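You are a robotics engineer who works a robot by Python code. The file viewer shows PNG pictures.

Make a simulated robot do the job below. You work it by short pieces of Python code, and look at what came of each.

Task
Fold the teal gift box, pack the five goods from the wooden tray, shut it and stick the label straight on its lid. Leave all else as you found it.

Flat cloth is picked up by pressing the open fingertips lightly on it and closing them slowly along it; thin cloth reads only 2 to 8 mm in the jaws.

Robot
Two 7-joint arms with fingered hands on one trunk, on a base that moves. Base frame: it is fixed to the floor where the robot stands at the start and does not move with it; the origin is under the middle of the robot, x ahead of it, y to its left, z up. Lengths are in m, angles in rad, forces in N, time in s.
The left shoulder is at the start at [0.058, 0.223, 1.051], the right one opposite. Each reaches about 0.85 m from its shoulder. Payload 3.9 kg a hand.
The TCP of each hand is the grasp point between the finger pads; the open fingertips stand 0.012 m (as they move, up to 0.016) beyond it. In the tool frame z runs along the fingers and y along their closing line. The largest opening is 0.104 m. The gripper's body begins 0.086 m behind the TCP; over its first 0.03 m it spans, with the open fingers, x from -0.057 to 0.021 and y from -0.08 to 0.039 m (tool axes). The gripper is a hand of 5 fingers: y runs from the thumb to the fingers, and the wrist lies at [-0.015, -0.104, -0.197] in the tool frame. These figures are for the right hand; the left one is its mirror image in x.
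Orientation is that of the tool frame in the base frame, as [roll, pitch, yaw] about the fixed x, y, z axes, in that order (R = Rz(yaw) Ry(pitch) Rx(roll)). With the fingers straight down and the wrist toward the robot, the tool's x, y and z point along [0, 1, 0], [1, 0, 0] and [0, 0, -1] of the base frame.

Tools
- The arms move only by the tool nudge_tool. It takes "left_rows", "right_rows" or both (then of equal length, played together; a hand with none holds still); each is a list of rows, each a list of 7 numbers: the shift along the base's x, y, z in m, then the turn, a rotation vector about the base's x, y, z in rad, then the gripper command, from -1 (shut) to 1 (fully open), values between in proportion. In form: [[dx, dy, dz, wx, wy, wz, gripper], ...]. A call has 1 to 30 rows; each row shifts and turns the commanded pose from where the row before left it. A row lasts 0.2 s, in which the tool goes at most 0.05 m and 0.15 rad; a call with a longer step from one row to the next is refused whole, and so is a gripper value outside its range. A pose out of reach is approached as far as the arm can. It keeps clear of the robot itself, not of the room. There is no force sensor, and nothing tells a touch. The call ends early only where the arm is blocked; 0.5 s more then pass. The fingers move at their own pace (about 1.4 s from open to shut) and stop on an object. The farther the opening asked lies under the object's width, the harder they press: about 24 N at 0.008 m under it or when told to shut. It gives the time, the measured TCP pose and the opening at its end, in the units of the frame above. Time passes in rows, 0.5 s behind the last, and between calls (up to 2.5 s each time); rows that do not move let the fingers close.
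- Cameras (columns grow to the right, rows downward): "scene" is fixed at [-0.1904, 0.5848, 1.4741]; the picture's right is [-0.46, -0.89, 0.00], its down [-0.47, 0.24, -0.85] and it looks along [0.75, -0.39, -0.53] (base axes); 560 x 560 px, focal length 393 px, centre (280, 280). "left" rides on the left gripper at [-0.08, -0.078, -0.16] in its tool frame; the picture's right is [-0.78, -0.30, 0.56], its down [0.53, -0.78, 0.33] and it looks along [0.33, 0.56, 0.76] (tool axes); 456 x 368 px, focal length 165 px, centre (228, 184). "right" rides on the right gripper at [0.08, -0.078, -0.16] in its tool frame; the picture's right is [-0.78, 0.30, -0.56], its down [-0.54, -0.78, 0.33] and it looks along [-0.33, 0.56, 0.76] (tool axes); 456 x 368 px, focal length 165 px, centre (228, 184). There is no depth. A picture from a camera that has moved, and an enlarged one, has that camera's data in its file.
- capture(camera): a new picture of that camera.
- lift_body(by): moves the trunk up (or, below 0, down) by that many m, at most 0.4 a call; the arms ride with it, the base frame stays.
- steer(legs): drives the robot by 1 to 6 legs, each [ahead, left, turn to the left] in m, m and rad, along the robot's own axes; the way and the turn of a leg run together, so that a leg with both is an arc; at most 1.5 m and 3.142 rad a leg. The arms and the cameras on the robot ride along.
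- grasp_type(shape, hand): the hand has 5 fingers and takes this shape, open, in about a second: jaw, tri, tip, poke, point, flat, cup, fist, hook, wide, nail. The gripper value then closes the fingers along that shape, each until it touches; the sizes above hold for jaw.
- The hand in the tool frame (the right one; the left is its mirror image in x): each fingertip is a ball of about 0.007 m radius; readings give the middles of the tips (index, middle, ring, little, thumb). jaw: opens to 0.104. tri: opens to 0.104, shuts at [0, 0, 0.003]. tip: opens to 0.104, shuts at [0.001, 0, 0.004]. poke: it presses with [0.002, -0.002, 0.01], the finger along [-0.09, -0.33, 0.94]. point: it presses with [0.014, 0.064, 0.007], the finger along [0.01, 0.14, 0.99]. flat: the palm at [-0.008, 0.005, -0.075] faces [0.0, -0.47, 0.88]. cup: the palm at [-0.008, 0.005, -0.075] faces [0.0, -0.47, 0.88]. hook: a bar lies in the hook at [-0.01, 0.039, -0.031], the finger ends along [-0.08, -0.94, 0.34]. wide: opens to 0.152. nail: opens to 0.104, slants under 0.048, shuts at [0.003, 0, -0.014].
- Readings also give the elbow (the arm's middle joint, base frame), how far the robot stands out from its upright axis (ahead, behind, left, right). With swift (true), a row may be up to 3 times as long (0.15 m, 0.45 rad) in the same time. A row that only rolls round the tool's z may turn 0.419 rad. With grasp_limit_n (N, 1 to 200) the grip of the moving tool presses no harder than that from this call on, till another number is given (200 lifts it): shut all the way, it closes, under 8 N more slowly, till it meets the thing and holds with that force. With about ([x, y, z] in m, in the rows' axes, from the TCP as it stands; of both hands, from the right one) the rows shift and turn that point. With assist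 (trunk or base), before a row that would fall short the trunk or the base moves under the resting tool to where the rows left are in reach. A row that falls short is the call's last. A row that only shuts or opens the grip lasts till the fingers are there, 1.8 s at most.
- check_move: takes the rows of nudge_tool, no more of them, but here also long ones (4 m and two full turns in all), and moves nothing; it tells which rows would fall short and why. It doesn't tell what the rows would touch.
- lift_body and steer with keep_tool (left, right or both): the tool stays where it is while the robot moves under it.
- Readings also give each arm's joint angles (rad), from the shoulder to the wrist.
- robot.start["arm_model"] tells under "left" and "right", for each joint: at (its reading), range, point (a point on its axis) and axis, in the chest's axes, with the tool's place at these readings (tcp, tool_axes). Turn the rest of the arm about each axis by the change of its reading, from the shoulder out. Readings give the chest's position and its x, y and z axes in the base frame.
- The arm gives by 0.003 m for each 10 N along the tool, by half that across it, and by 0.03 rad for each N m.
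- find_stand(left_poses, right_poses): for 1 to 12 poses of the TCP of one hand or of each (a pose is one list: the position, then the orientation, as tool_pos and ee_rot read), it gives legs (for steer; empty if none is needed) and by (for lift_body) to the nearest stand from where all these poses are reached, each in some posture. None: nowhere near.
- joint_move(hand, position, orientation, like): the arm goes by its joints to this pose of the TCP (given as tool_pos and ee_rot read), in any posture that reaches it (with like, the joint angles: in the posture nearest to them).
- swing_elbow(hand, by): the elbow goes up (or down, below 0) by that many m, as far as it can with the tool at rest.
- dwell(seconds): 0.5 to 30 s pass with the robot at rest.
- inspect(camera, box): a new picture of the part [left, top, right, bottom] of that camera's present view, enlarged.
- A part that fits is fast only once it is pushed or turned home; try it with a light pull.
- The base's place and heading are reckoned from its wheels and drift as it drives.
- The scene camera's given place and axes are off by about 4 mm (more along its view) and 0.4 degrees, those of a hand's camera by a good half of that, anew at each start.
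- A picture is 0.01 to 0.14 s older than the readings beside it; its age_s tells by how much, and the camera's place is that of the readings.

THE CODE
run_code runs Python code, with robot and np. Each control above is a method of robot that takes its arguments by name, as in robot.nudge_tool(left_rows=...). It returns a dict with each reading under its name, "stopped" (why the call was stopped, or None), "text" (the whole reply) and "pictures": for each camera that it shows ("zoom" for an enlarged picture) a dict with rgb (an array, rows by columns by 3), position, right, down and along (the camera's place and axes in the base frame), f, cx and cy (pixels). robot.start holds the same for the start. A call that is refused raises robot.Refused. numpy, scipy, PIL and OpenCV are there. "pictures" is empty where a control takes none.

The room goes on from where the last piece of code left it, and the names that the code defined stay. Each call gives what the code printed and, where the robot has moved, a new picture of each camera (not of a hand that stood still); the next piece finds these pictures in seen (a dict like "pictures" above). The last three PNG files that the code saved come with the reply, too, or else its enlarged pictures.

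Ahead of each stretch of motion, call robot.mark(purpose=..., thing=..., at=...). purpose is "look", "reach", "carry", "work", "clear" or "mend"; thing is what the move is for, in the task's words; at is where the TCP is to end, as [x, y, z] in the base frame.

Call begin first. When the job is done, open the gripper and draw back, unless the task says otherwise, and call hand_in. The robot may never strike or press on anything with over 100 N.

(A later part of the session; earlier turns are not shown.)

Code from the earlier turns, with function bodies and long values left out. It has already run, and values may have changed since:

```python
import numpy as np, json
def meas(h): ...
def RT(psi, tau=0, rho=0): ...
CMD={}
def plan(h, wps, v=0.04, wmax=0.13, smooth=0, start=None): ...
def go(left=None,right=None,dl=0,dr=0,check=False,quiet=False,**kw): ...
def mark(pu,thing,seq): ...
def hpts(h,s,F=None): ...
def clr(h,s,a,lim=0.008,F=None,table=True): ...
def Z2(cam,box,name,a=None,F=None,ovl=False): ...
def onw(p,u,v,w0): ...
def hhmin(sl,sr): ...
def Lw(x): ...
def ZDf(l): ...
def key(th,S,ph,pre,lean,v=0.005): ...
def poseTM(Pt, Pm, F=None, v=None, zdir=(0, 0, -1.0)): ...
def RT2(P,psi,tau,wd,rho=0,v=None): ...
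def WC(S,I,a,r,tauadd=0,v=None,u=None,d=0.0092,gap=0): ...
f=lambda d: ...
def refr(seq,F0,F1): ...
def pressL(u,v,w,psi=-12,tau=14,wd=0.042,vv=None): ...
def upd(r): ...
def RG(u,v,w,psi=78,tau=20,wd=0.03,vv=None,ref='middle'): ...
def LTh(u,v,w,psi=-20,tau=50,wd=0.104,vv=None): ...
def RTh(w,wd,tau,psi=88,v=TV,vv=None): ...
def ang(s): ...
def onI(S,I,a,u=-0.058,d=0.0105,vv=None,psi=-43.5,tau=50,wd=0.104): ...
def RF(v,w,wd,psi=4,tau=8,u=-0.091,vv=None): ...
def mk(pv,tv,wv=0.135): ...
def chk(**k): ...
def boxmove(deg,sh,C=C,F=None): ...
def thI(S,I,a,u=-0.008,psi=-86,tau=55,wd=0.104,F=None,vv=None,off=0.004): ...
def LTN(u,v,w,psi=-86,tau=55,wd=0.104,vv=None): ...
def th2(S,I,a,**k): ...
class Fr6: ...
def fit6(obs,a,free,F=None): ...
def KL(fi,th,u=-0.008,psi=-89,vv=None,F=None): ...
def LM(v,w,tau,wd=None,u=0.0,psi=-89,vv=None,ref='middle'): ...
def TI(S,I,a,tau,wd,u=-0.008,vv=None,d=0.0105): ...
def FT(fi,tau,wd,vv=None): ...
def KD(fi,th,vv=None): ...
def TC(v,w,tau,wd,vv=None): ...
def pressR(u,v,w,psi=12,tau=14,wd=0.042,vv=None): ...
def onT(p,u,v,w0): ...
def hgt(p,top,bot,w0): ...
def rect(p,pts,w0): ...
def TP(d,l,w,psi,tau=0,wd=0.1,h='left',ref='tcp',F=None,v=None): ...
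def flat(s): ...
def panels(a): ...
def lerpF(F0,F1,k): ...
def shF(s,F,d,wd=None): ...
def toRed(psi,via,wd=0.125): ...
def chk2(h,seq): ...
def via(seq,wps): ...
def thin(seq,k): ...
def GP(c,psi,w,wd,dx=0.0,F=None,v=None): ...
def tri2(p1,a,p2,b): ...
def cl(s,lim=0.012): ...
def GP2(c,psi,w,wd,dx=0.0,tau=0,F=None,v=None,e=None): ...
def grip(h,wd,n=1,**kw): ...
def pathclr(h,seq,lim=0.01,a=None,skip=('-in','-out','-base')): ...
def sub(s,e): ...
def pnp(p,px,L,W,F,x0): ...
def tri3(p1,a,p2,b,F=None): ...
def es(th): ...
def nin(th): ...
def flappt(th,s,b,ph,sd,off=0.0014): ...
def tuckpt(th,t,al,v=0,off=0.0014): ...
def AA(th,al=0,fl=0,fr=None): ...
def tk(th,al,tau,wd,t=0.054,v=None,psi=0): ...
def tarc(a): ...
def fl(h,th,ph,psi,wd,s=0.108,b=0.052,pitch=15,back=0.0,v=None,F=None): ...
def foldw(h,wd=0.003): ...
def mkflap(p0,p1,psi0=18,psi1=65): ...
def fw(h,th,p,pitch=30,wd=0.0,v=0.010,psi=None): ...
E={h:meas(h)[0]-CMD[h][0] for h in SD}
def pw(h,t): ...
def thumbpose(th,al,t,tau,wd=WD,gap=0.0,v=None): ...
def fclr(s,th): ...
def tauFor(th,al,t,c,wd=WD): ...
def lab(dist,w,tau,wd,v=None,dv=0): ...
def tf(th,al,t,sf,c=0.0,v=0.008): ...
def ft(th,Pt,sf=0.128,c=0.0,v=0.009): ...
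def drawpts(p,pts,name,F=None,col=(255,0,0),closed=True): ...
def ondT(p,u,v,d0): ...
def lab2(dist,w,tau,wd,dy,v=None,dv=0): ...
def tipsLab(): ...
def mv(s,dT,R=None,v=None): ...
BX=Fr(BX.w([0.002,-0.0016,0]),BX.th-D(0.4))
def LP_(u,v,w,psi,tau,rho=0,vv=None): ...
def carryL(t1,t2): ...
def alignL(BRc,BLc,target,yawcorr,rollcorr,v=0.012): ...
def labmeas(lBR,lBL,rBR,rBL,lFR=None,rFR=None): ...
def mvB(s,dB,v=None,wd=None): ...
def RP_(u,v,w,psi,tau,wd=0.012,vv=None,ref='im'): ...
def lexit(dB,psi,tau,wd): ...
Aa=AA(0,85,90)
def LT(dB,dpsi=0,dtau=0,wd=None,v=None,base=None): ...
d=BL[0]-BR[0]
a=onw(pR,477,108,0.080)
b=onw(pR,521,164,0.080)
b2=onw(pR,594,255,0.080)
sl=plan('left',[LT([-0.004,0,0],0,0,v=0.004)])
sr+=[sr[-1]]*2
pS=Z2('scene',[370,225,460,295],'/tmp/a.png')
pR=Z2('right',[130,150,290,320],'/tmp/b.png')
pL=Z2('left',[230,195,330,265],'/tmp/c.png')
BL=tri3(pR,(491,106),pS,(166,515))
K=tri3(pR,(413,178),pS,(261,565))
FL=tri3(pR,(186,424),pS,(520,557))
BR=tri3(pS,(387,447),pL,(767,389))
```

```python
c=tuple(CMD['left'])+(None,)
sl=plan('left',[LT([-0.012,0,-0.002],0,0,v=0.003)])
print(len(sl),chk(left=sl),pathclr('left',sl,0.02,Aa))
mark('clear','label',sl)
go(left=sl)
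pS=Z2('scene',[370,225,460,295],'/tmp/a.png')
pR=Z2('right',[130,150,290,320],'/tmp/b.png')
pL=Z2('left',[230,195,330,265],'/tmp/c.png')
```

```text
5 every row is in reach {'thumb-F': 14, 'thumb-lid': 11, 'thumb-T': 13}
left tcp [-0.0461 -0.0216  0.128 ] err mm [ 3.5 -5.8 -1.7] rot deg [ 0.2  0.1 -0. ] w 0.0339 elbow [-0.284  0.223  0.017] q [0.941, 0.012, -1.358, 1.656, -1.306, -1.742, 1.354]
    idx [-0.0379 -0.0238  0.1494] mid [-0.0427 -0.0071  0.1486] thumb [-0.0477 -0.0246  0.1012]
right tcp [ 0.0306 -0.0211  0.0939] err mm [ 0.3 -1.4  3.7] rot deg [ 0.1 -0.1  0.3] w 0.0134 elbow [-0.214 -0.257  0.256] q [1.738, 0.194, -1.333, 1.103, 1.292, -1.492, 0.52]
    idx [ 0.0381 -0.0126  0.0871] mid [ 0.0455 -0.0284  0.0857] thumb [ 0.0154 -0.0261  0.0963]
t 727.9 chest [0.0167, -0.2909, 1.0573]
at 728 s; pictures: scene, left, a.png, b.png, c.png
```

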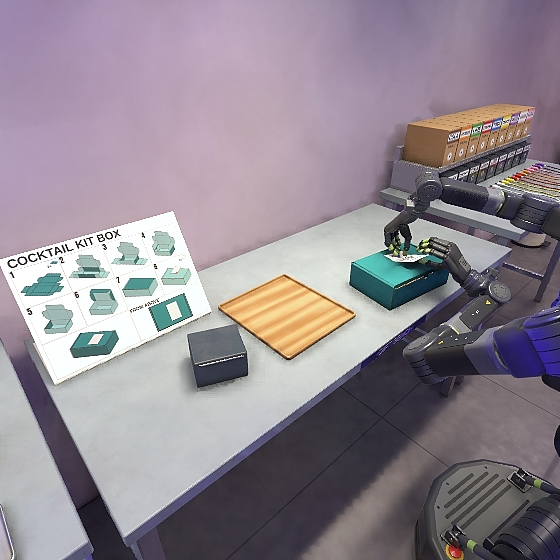

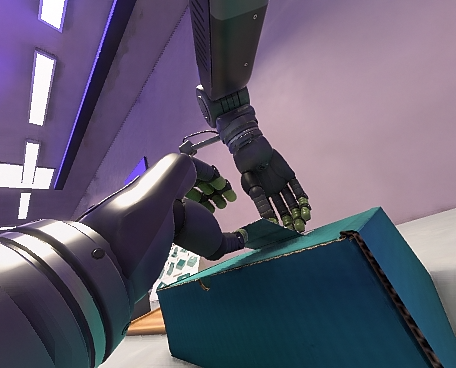

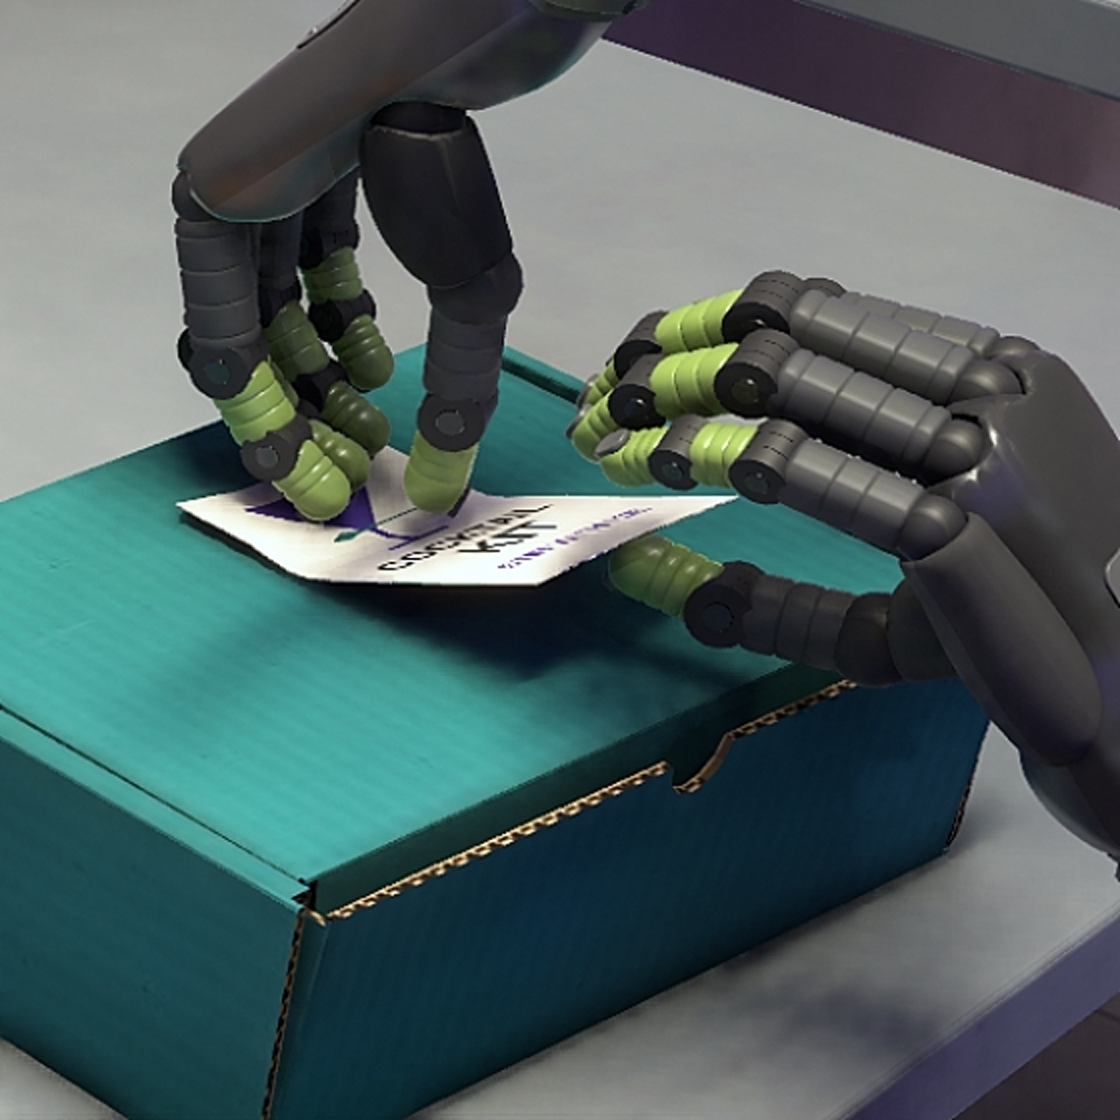

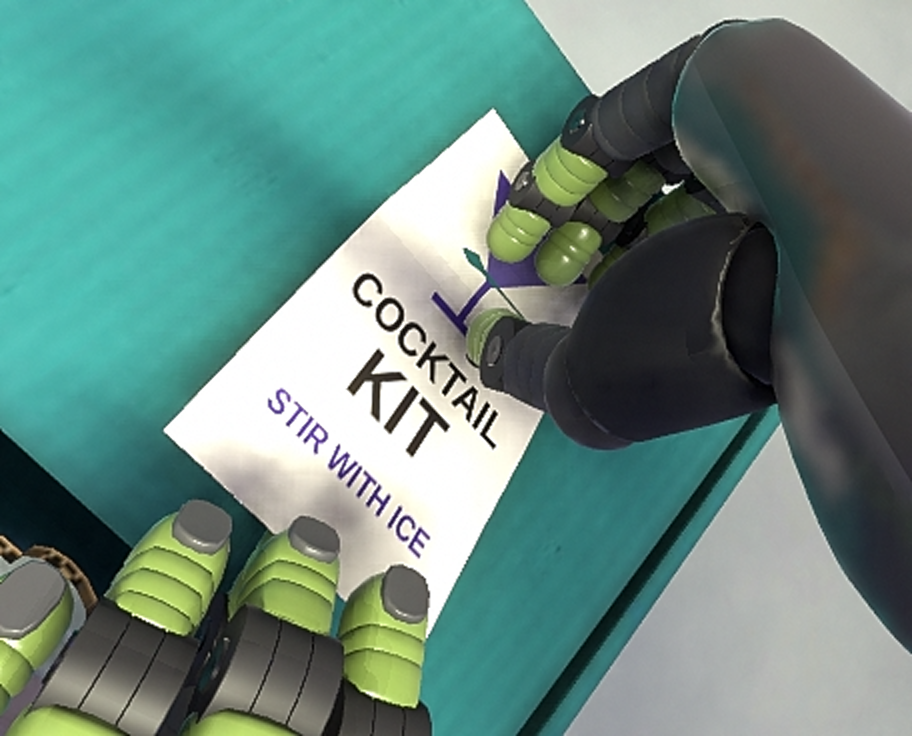

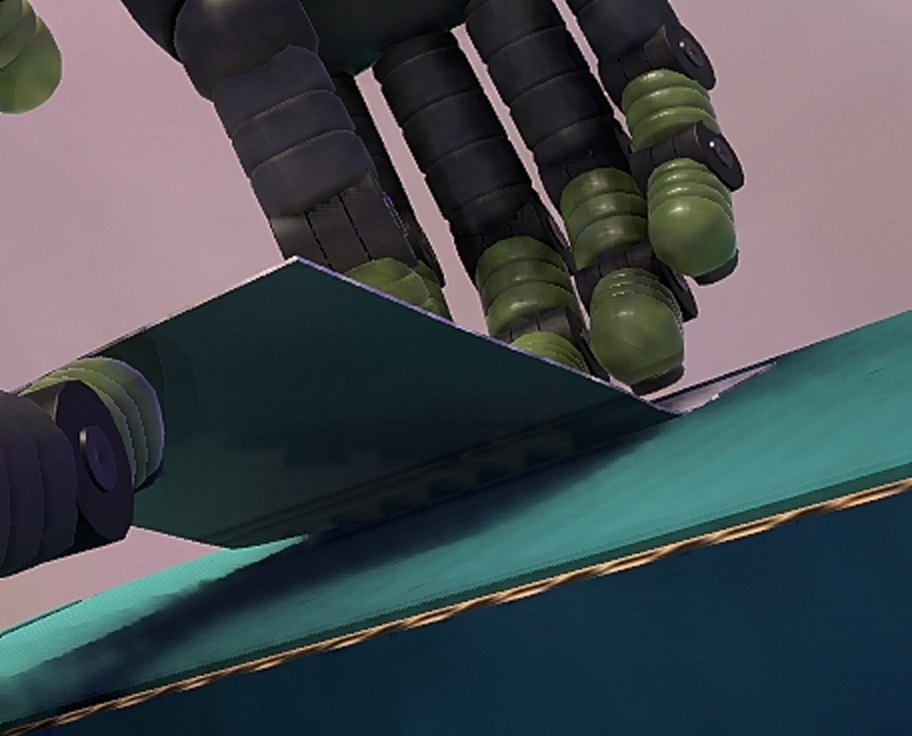

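```python
print('FL',tri3(pR,(163,431),pS,(540,586)),'FR',tri3(pS,(742,495),pL,(297,257)),'BL',tri3(pR,(494,109),pS,(176,502)))
c=tuple(CMD['left'])+(None,)
sl=plan('left',[LT([-0.012,0,0.001],0,0,v=0.003)])
print(len(sl),chk(left=sl),pathclr('left',sl,0.02,Aa))
mark('clear','label',sl)
go(left=sl)
pS=Z2('scene',[370,225,460,295],'/tmp/a.png')
pR=Z2('right',[130,150,290,320],'/tmp/b.png')
pL=Z2('left',[230,195,330,265],'/tmp/c.png')
```

```text
FL (array([-0.0475,  0.0181,  0.1091]), np.float64(2.8)) FR (array([-0.0465, -0.06  ,  0.1098]), np.float64(0.3)) BL (array([0.0599, 0.0191, 0.0851]), np.float64(1.6))
5 every row is in reach {'thumb-F': 14, 'thumb-lid': 11, 'thumb-T': 13}
left tcp [-0.061  -0.021   0.1305] err mm [ 0.6 -5.1 -0.2] rot deg [ 0.1  0.3 -0. ] w 0.0313 elbow [-0.289  0.218  0.017] q [0.927, 0.01, -1.368, 1.695, -1.325, -1.759, 1.321]
    idx [-0.0527 -0.0231  0.1519] mid [-0.0576 -0.0064  0.1511] thumb [-0.0616 -0.0245  0.1077]
right tcp [ 0.0309 -0.0216  0.0944] err mm [ 0.6 -2.   4.2] rot deg [ 0.2 -0.3  0.3] w 0.0139 elbow [-0.214 -0.257  0.256] q [1.738, 0.194, -1.333, 1.1, 1.292, -1.489, 0.518]
    idx [ 0.0411 -0.0118  0.0866] mid [ 0.0459 -0.029   0.0862] thumb [ 0.0157 -0.0267  0.0968]
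t 729.4 chest [0.0134, -0.2913, 1.057]
at 730 s; pictures: scene, left, a.png, b.png, c.png
```

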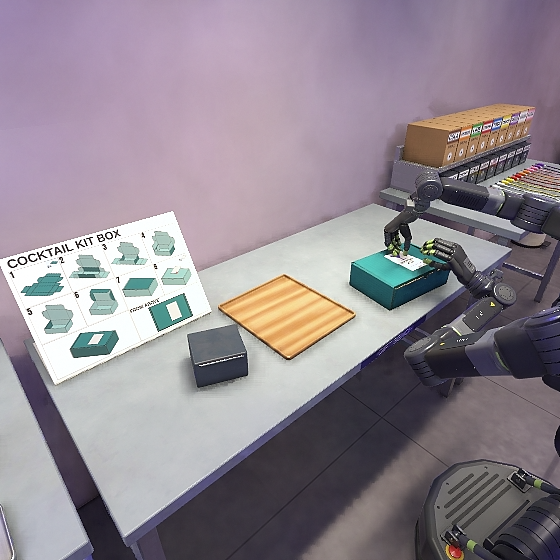

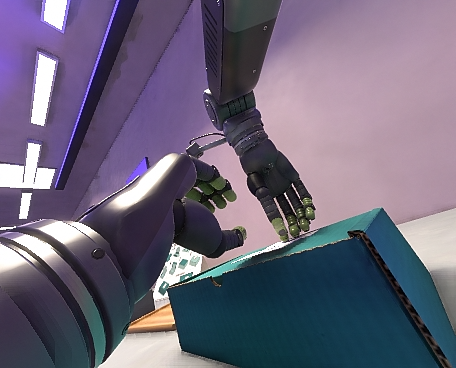

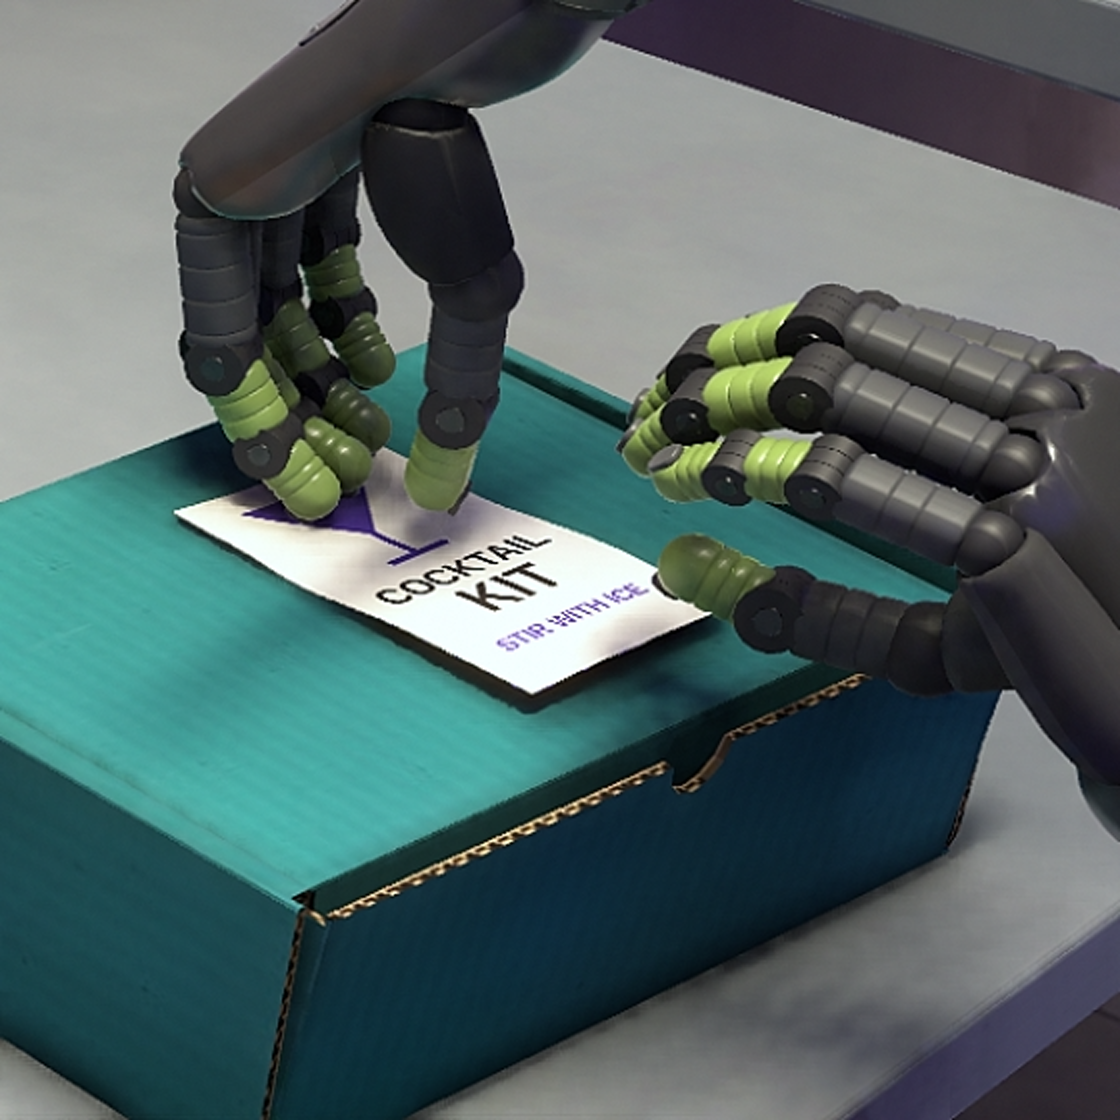

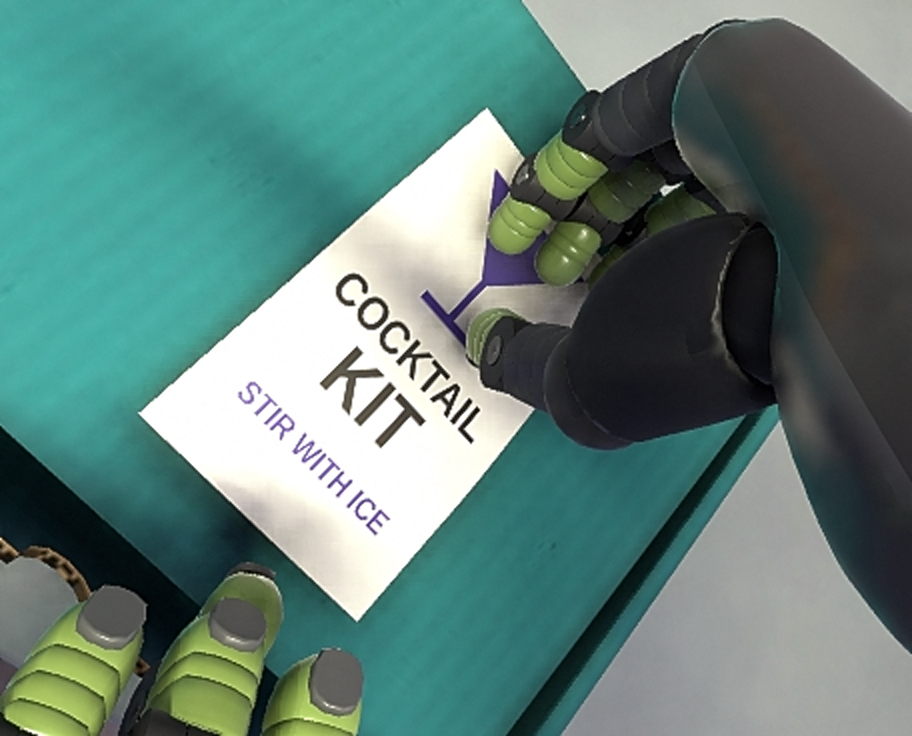

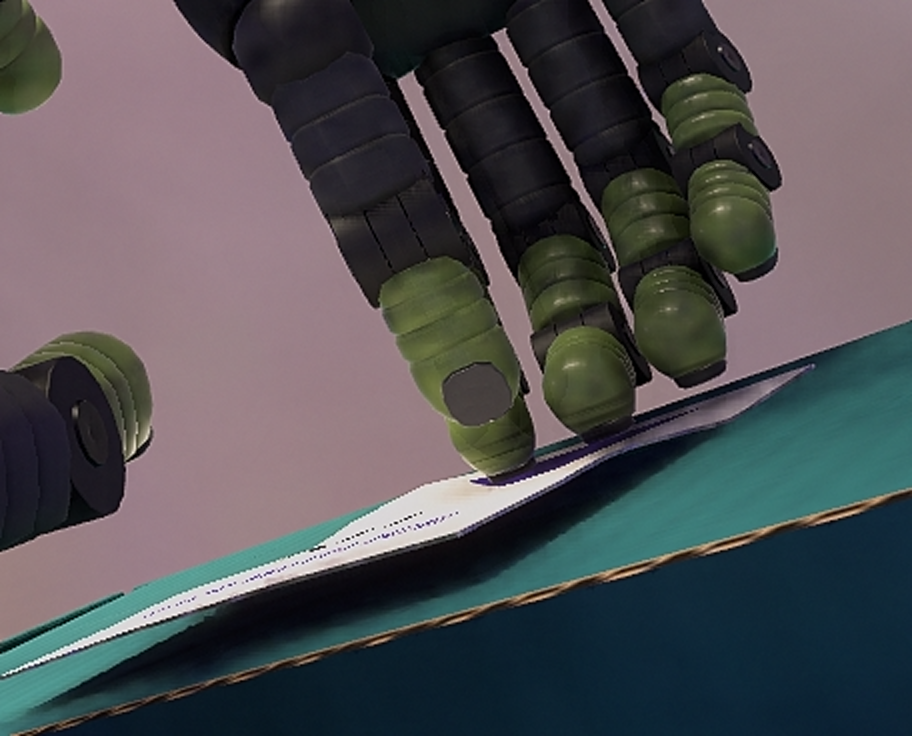

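```python
BL=tri3(pR,(487,108),pS,(173,512));FL=tri3(pR,(138,412),pS,(530,694));FR=tri3(pR,(357,621),pL,(460,534));BR=tri3(pS,(387,447),pL,(813,367))
print('BL',BL,'FL',FL,'FR',FR,'BR',BR)
d=BL[0]-FL[0];print('left edge yaw',np.degrees(np.arctan2(d[1],d[0])).round(2));d=FL[0]-FR[0];print('front yaw',np.degrees(np.arctan2(-d[0],d[1])).round(2),np.linalg.norm(d).round(4))
h1=onw(pR,523,2,0.081);h2=onw(pR,588,88,0.081);print('hinge',h1.round(4),h2.round(4))
f1=onw(pR,2,429,0.077);f2=onw(pR,196,600,0.077);print('front',f1.round(4),f2.round(4))
r1=onw(pR,510,733,0.079);r2=onw(pR,752,412,0.079);print('right',r1.round(4),r2.round(4))
```

```text
BL (array([0.0615, 0.0184, 0.0816]), np.float64(2.1)) FL (array([-0.0517,  0.0188,  0.0822]), np.float64(2.3)) FR (array([-0.052 , -0.058 ,  0.0808]), np.float64(1.2)) BR (array([ 0.0573, -0.0594,  0.0782]), np.float64(1.9))
left edge yaw -0.2
front yaw -0.22 0.0768
hinge [0.0922 0.0353 0.081 ] [0.0928 0.0021 0.081 ]
front [-0.0723  0.0347  0.077 ] [-0.0719 -0.0246  0.077 ]
right [-0.0465 -0.117   0.079 ] [ 0.0708 -0.1206  0.079 ]
at 730 s; pictures: none, as the robot has not moved
```

```python
c=tuple(CMD['left'])+(None,)
print(BX.b(c[0]).round(3))
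def LE(p,psi,tau,wd,v=0.04): return (BX.w(p),BX.R@RT(psi,tau),wd,v)
E['right']=BX.R@np.array([0.0005,-0.002,0.0012])
def wl(u): return 0.0835-(0.045-u)*0.05
def RW(u,v,dz=0,vv=0.01): return sub(RP_(u,v,wl(u)+dz,18,-18,0.014,vv),E['right'])
sr=plan('right',[RW(-0.044,-0.021)])
for p,psi,tau in (([-0.115,0.13,0.20],0,75),([-0.11,0.16,0.19],-5,78),([-0.12,0.18,0.17],-10,82),([-0.12,0.21,0.16],-12,85)):
    sl=plan('left',[mvB(c,[-0.02,0.008,0.012],0.02,0.035),LE(p,psi,tau,0.07)],smooth=1)
    print(p,len(sl),chk(left=sl),pathclr('left',sl,0.015,Aa),min(hhmin(s,CMD['right'])[0] for s in sl),hhmin(sl[-1],RW(-0.044,0.008)))
print(len(sr),chk(right=sr),pathclr('right',sr,0.008,Aa))
```

```text
[-0.062 -0.016  0.131]
[-0.115, 0.13, 0.2] 6 every row is in reach {} 0.066 (np.float64(0.029), np.str_('index'), np.str_('cam'))
[-0.11, 0.16, 0.19] 6 every row is in reach {} 0.067 (np.float64(0.06), np.str_('index'), np.str_('cam'))
[-0.12, 0.18, 0.17] 7 every row is in reach {} 0.066 (np.float64(0.087), np.str_('index'), np.str_('cam'))
[-0.12, 0.21, 0.16] 7 every row is in reach {} 0.068 (np.float64(0.118), np.str_('index'), np.str_('cam'))
9 every row is in reach {'thumb-lid': -1, 'index-lid': -8, 'ring-lid': -8, 'little-lid': 4, 'middle-lid': -8, 'thumb-T': 1}
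at 730 s; pictures: scene
```

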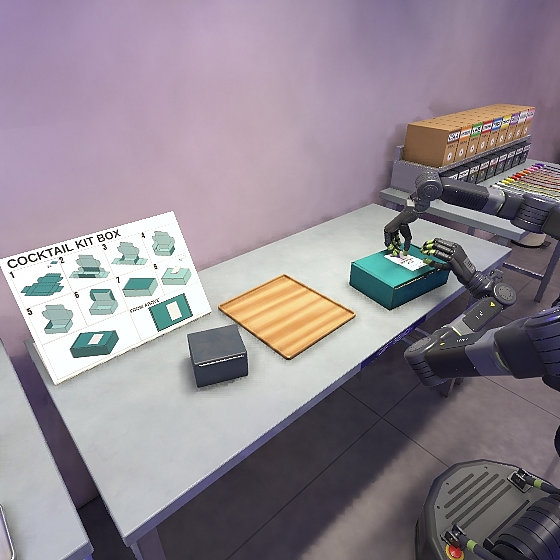

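```python
pSc=robot.capture(camera='scene')['pictures']['scene']
def prj(p,X):
    d=X-np.array(p['position']);z=d@np.array(p['along']);return np.stack([p['cx']+p['f']*(d@np.array(p['right']))/z,p['cy']+p['f']*(d@np.array(p['down']))/z],-1)
for p,psi,tau in (([-0.12,0.21,0.16],-12,85),([-0.16,0.20,0.12],-15,88),([-0.17,0.22,0.10],-20,85),([-0.15,0.28,0.12],-15,85),([-0.18,0.17,0.09],-15,85),([-0.19,0.25,0.07],-20,80)):
    sl=plan('left',[mvB(c,[-0.025,0.008,0.010],0.02,0.035),mvB(c,[-0.07,0.05,0.012],0.04,0.05),LE(p,psi,tau,0.07)],smooth=1)
    X,r_,nm=hpts('left',sl[-1]);uv=prj(pSc,np.array([BX.w(x) for x in X]))
    print(p,len(sl),chk(left=sl)[:110],pathclr('left',sl,0.015,Aa),uv.min(0).round(),uv.max(0).round(),[clr('left',s,Aa,0.02) for s in sl[-2:]])
```

```text
[-0.12, 0.21, 0.16] 8 every row is in reach {} [380. 260.] [459. 355.] [{}, {}]
[-0.16, 0.2, 0.12] 8 every row is in reach {} [393. 279.] [469. 380.] [{}, {}]
[-0.17, 0.22, 0.1] 9 every row is in reach {} [388. 290.] [464. 393.] [{}, {}]
[-0.15, 0.28, 0.12] 10 every row is in reach {} [366. 287.] [446. 391.] [{}, {}]
[-0.18, 0.17, 0.09] 8 every row is in reach {} [405. 289.] [483. 387.] [{}, {}]
[-0.19, 0.25, 0.07] 9 every row is in reach {} [383. 308.] [464. 411.] [{}, {}]
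at 730 s; pictures: scene
```

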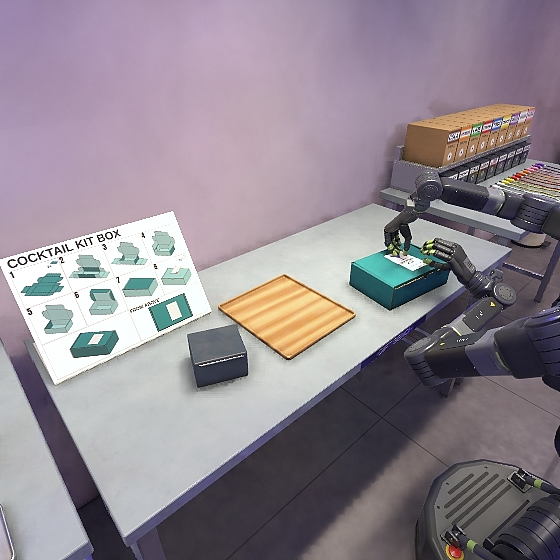

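```python
sl=plan('left',[mvB(c,[-0.025,0.008,0.010],0.02,0.035),mvB(c,[-0.07,0.05,0.012],0.04,0.05),LE([-0.16,0.20,0.12],-15,88,0.10)],smooth=1)
sr=plan('right',[RW(0.012,-0.021,vv=0.008)])
print(len(sl),len(sr),chk(left=sl,right=sr,dr=len(sl)-len(sr)),pathclr('left',sl,0.015,Aa),[clr('left',s,Aa,0.02) for s in sl[-3:]])
mark('work','label',sr)
go(left=sl,right=sr,dr=len(sl)-len(sr))
pS=Z2('scene',[370,225,460,295],'/tmp/a.png')
pR=Z2('right',[130,140,290,310],'/tmp/b.png')
```

```text
8 4 every row is in reach {} [{}, {}, {}]
left tcp [-0.1578  0.1922  0.1215] err mm [ 2.2 -7.8  1.5] rot deg [0.2 0.2 0.3] w 0.0971 elbow [-0.428  0.537  0.118] q [0.684, 1.152, -1.433, 2.356, -1.63, -1.347, 2.066]
    idx [-0.1551  0.1848  0.1785] mid [-0.1491  0.2015  0.1778] thumb [-0.158   0.1925  0.064 ]
right tcp [ 0.0024 -0.0203  0.094 ] err mm [3.2 0.1 5.2] rot deg [ 0.1 -0.4 -0. ] w 0.0132 elbow [-0.219 -0.28   0.25 ] q [1.719, 0.262, -1.326, 1.281, 1.281, -1.52, 0.628]
    idx [ 0.0123 -0.0108  0.0861] mid [ 0.0174 -0.0277  0.0858] thumb [-0.0128 -0.0252  0.0964]
t 732.4 chest [0.0129, -0.2893, 1.0583]
at 732 s; pictures: scene, right, left, a.png, b.png
```

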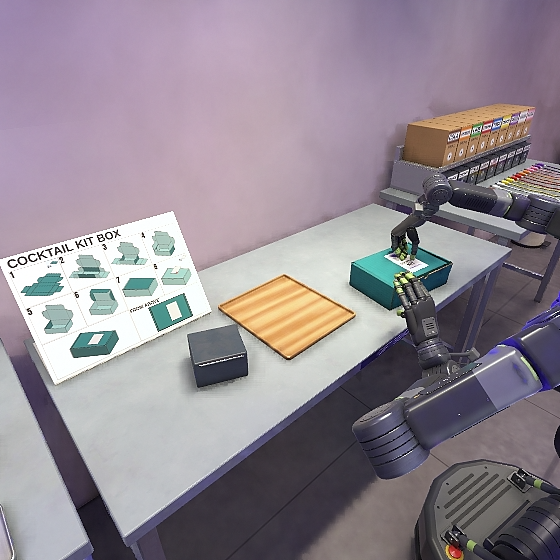

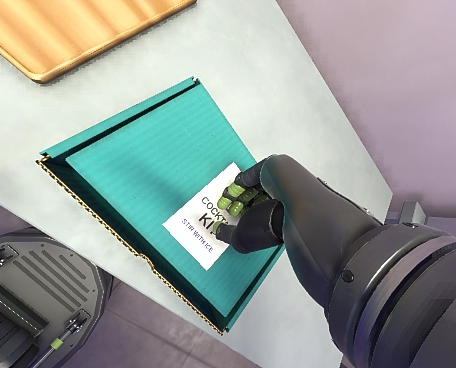

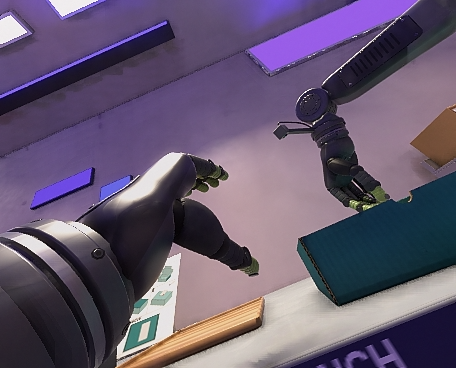

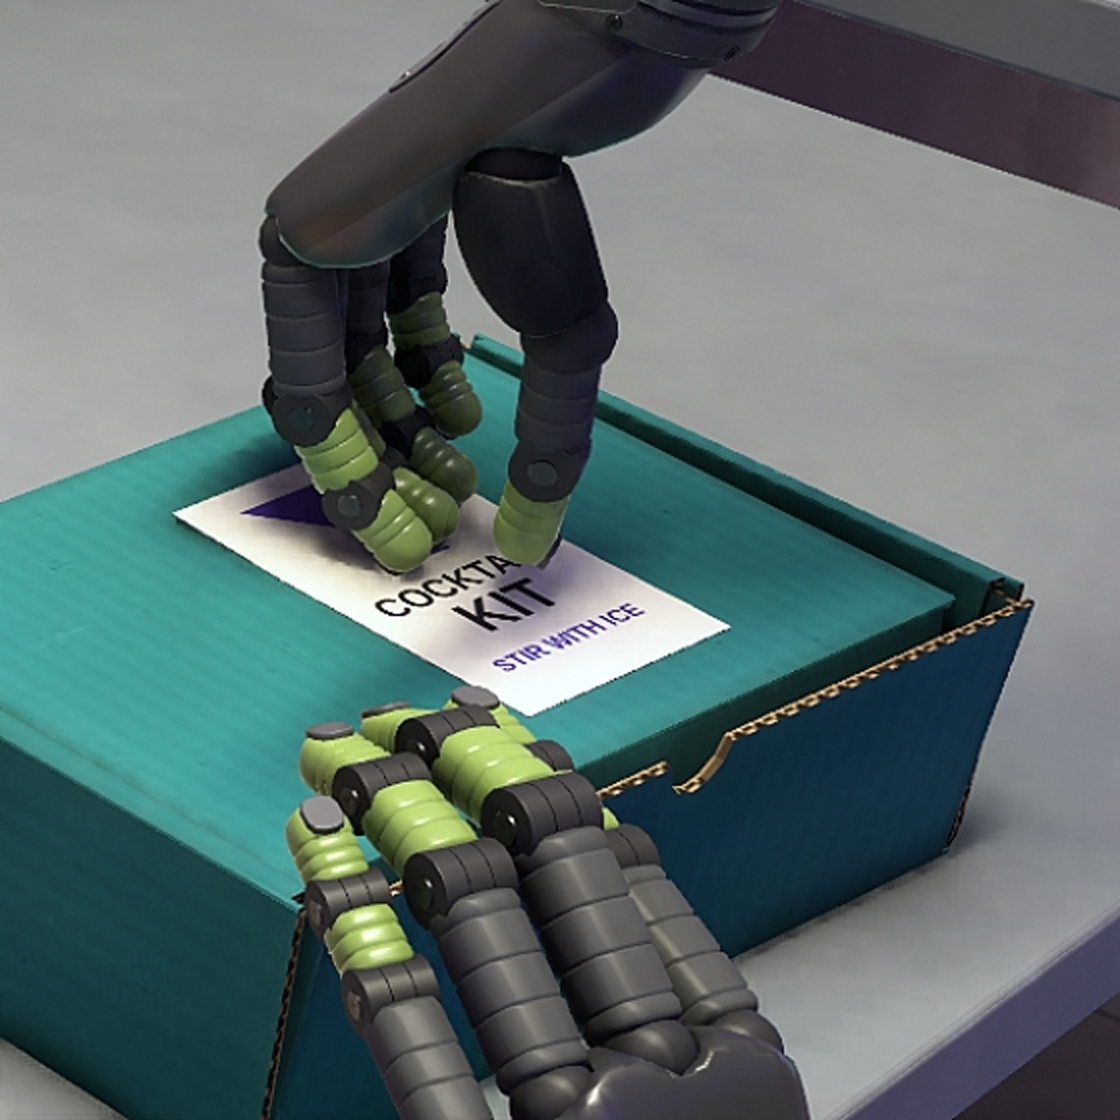

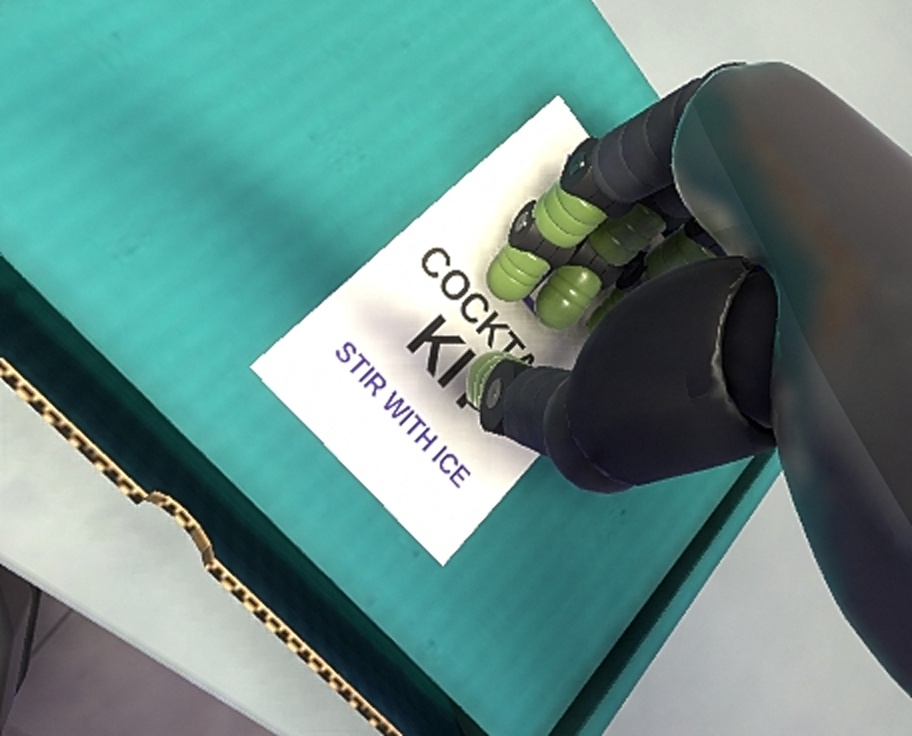

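```python
def wl(u): return 0.0835-(0.045-u)*0.037
sr=plan('right',[RW(-0.043,-0.021,vv=0.009),RW(-0.043,0.002,vv=0.008),RW(0.051,0.002,vv=0.009)])
print(len(sr),chk(right=sr),min(hhmin(CMD['left'],s)[0] for s in sr))
mark('work','label',sr)
go(right=sr)
pS=Z2('scene',[370,225,460,295],'/tmp/a.png')
pR=Z2('right',[130,160,290,330],'/tmp/b.png')
```

```text
20 every row is in reach 0.138
left tcp [-0.1578  0.192   0.1212] err mm [ 2.2 -8.   1.2] rot deg [0.2 0.2 0.4] w 0.0971 elbow [-0.428  0.537  0.118] q [0.686, 1.154, -1.433, 2.36, -1.628, -1.347, 2.065]
    idx [-0.1551  0.1845  0.1781] mid [-0.1491  0.2013  0.1775] thumb [-0.1581  0.1924  0.0637]
right tcp [0.0374 0.002  0.0945] err mm [-0.9 -0.6  3.8] rot deg [ 0.1 -0.2  0.3] w 0.0142 elbow [-0.21  -0.231  0.255] q [1.738, 0.112, -1.318, 1.002, 1.272, -1.487, 0.501]
    idx [0.0477 0.0119 0.0864] mid [ 0.0533 -0.0042  0.0869] thumb [ 0.0221 -0.003   0.0969]
t 736.9 chest [0.0133, -0.2897, 1.0562]
at 737 s; pictures: scene, right, a.png, b.png
```

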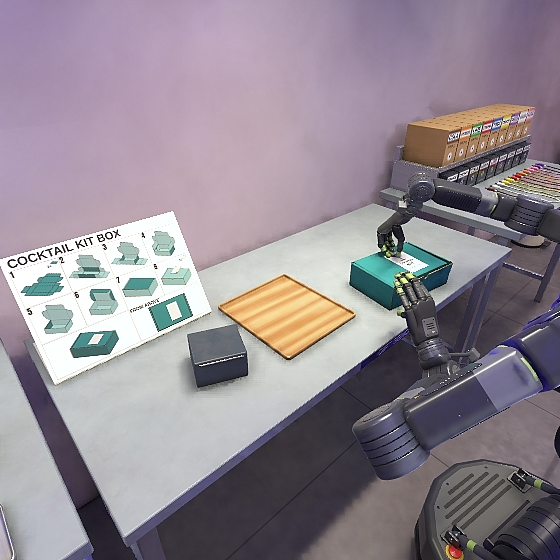

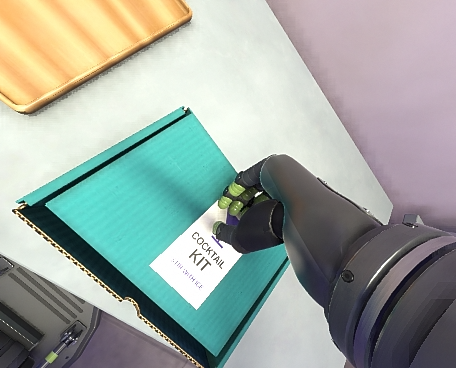

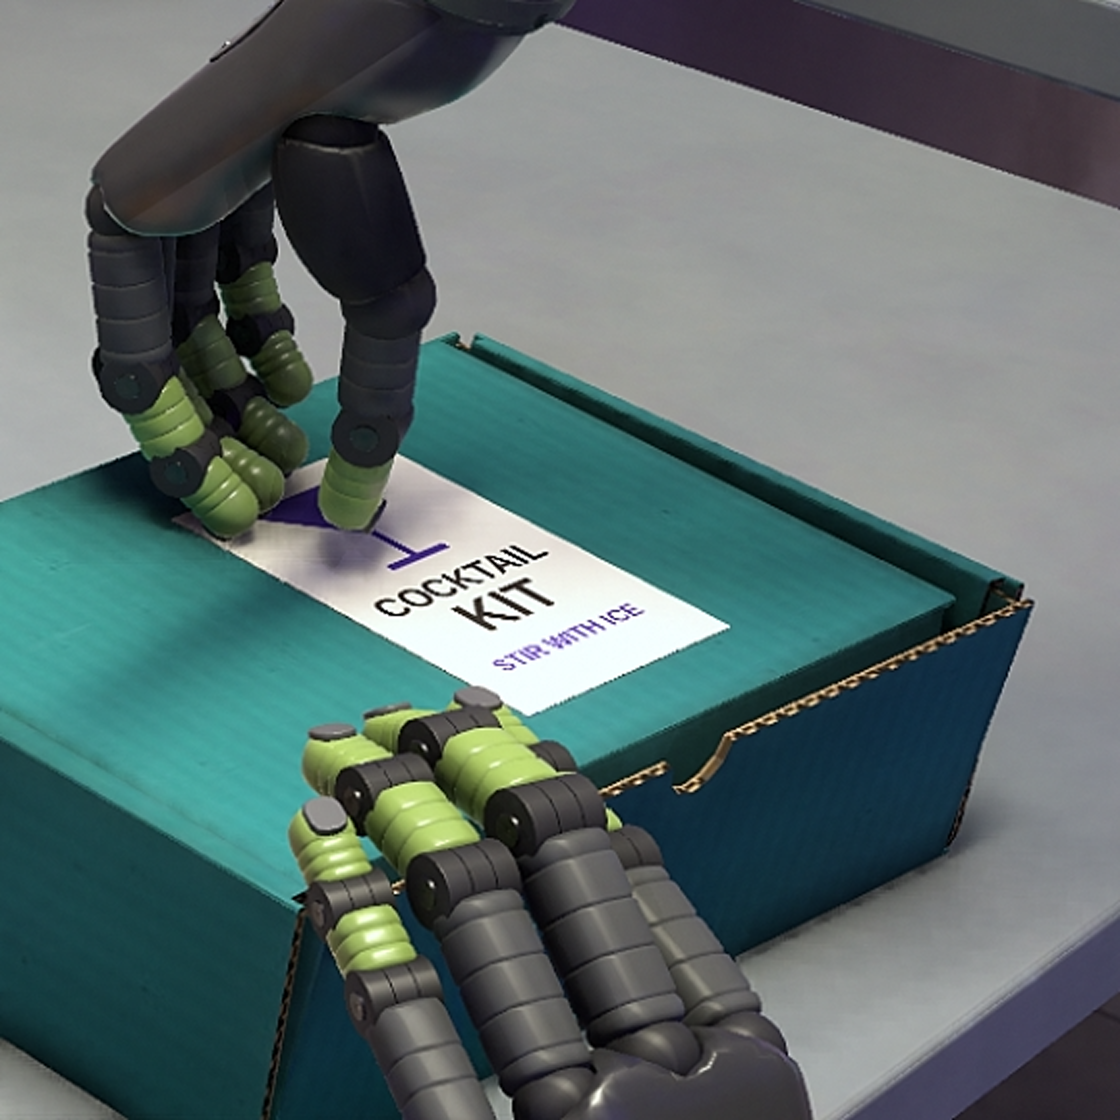

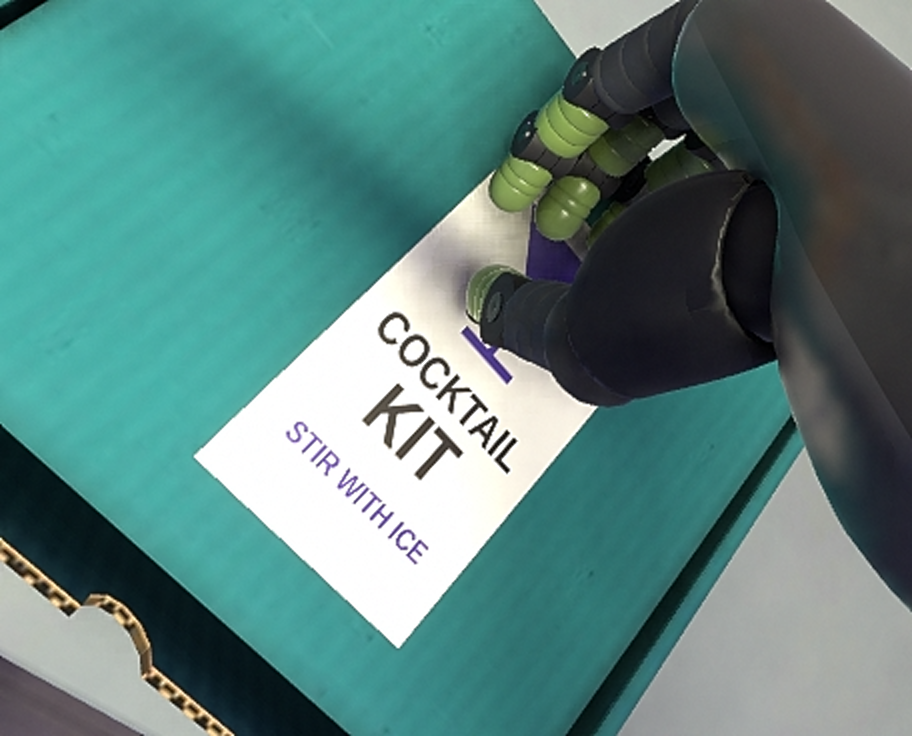

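```python
sr=plan('right',[RW(0.050,-0.044,vv=0.008),RW(-0.044,-0.044,vv=0.009)]);sr.append(sr[-1])
print(len(sr),chk(right=sr))
mark('work','label',sr)
go(right=sr)
pS=Z2('scene',[370,225,460,295],'/tmp/a.png')
pR=Z2('right',[150,110,310,280],'/tmp/b.png')
```

```text
18 every row is in reach
left tcp [-0.1567  0.1925  0.1211] err mm [ 3.3 -7.5  1.1] rot deg [0.3 0.3 0.3] w 0.0971 elbow [-0.428  0.537  0.118] q [0.684, 1.155, -1.433, 2.36, -1.63, -1.347, 2.066]
    idx [-0.1538  0.185   0.178 ] mid [-0.1478  0.2017  0.1774] thumb [-0.157   0.1929  0.0636]
right tcp [-0.0538 -0.0445  0.0914] err mm [ 2.9 -1.2  4.3] rot deg [ 0.1 -0.5 -0. ] w 0.0143 elbow [-0.234 -0.329  0.243] q [1.696, 0.419, -1.316, 1.597, 1.292, -1.567, 0.778]
    idx [-0.0433 -0.0351  0.0843] mid [-0.0386 -0.0517  0.0831] thumb [-0.0691 -0.0495  0.0937]
t 741.1 chest [0.0132, -0.2901, 1.0571]
at 741 s; pictures: scene, right, a.png, b.png
```

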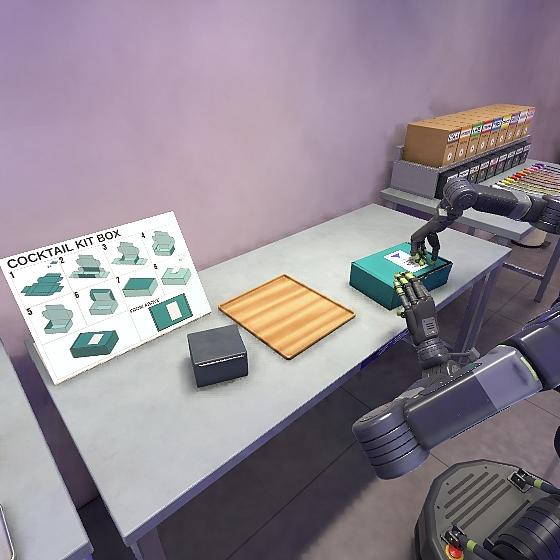

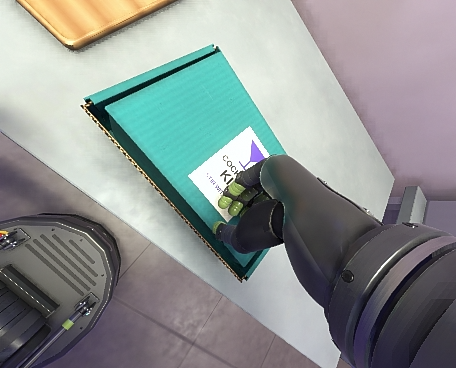

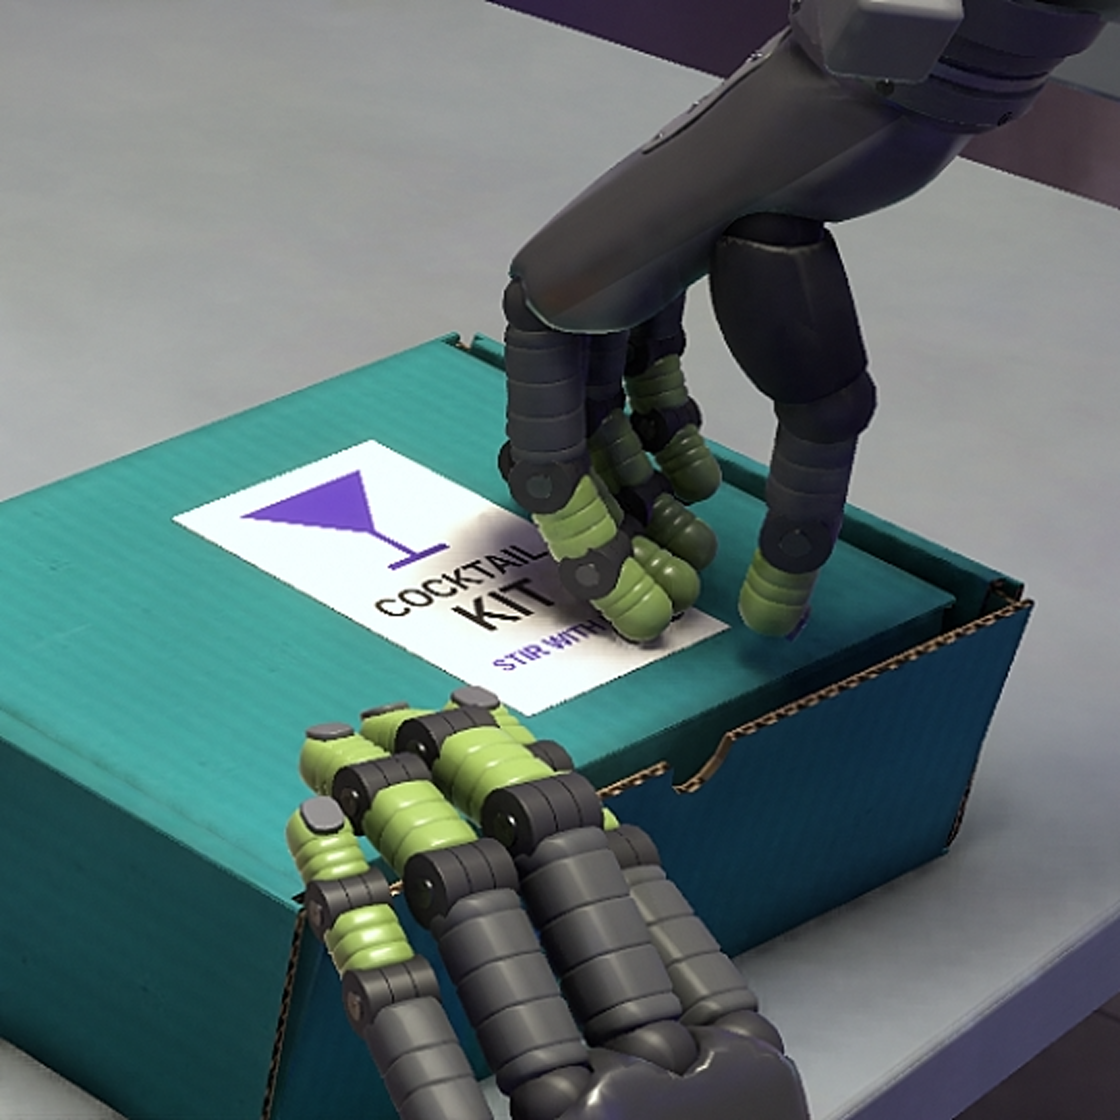

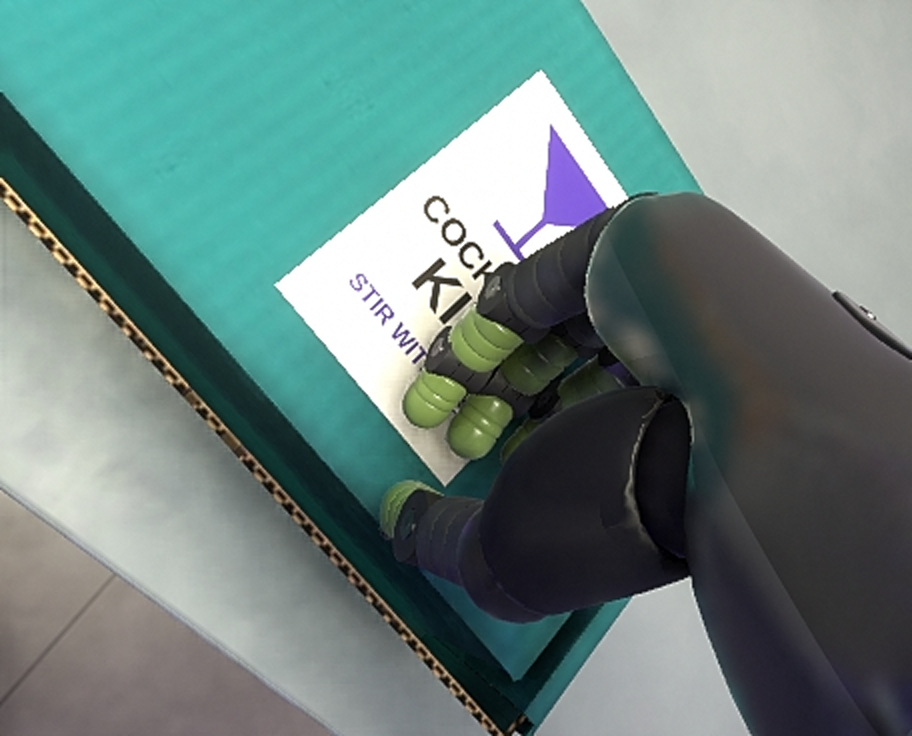

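```python
cr=tuple(CMD['right'])+(None,)
for p in ([-0.12,-0.20,0.22],[-0.10,-0.22,0.20]):
    fin=(BX.w(p),BX.R@RT(18,-5),0.104,0.04)
    sr=plan('right',[mvB(cr,[0,0,0.025],0.018),mvB(cr,[-0.01,-0.02,0.06],0.035,0.035),fin],smooth=1)
    print(len(sr),chk(right=sr),[pathclr('right',[s],0.01,Aa) for s in sr[1:4]],min(hhmin(CMD['left'],s)[0] for s in sr))
    if 'every row' in chk(right=sr): break
mark('clear','label',sr)
go(right=sr)
pS=Z2('scene',[345,225,460,315],'/tmp/a.png')
pR=Z2('right',[40,20,280,260],'/tmp/b.png')
```

```text
8 every row is in reach [{}, {}, {}] 0.184
left tcp [-0.1583  0.1911  0.1218] err mm [ 1.7 -8.9  1.8] rot deg [0.3 0.2 0.3] w 0.0971 elbow [-0.426  0.534  0.121] q [0.684, 1.154, -1.433, 2.356, -1.63, -1.347, 2.068]
    idx [-0.1555  0.1835  0.1787] mid [-0.1495  0.2002  0.1781] thumb [-0.1585  0.1915  0.0643]
right tcp [-0.1196 -0.2033  0.2188] err mm [ 0.4 -3.3 -1.2] rot deg [ 0.1 -0.4 -0.1] w 0.103 elbow [-0.347 -0.462  0.276] q [1.817, 0.951, -1.07, 1.969, 1.487, -1.627, 0.639]
    idx [-0.0677 -0.1807  0.2106] mid [-0.061  -0.1959  0.2103] thumb [-0.1765 -0.2216  0.2222]
t 743.9 chest [0.0128, -0.2912, 1.0571]
at 744 s; pictures: scene, right, a.png, b.png
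```

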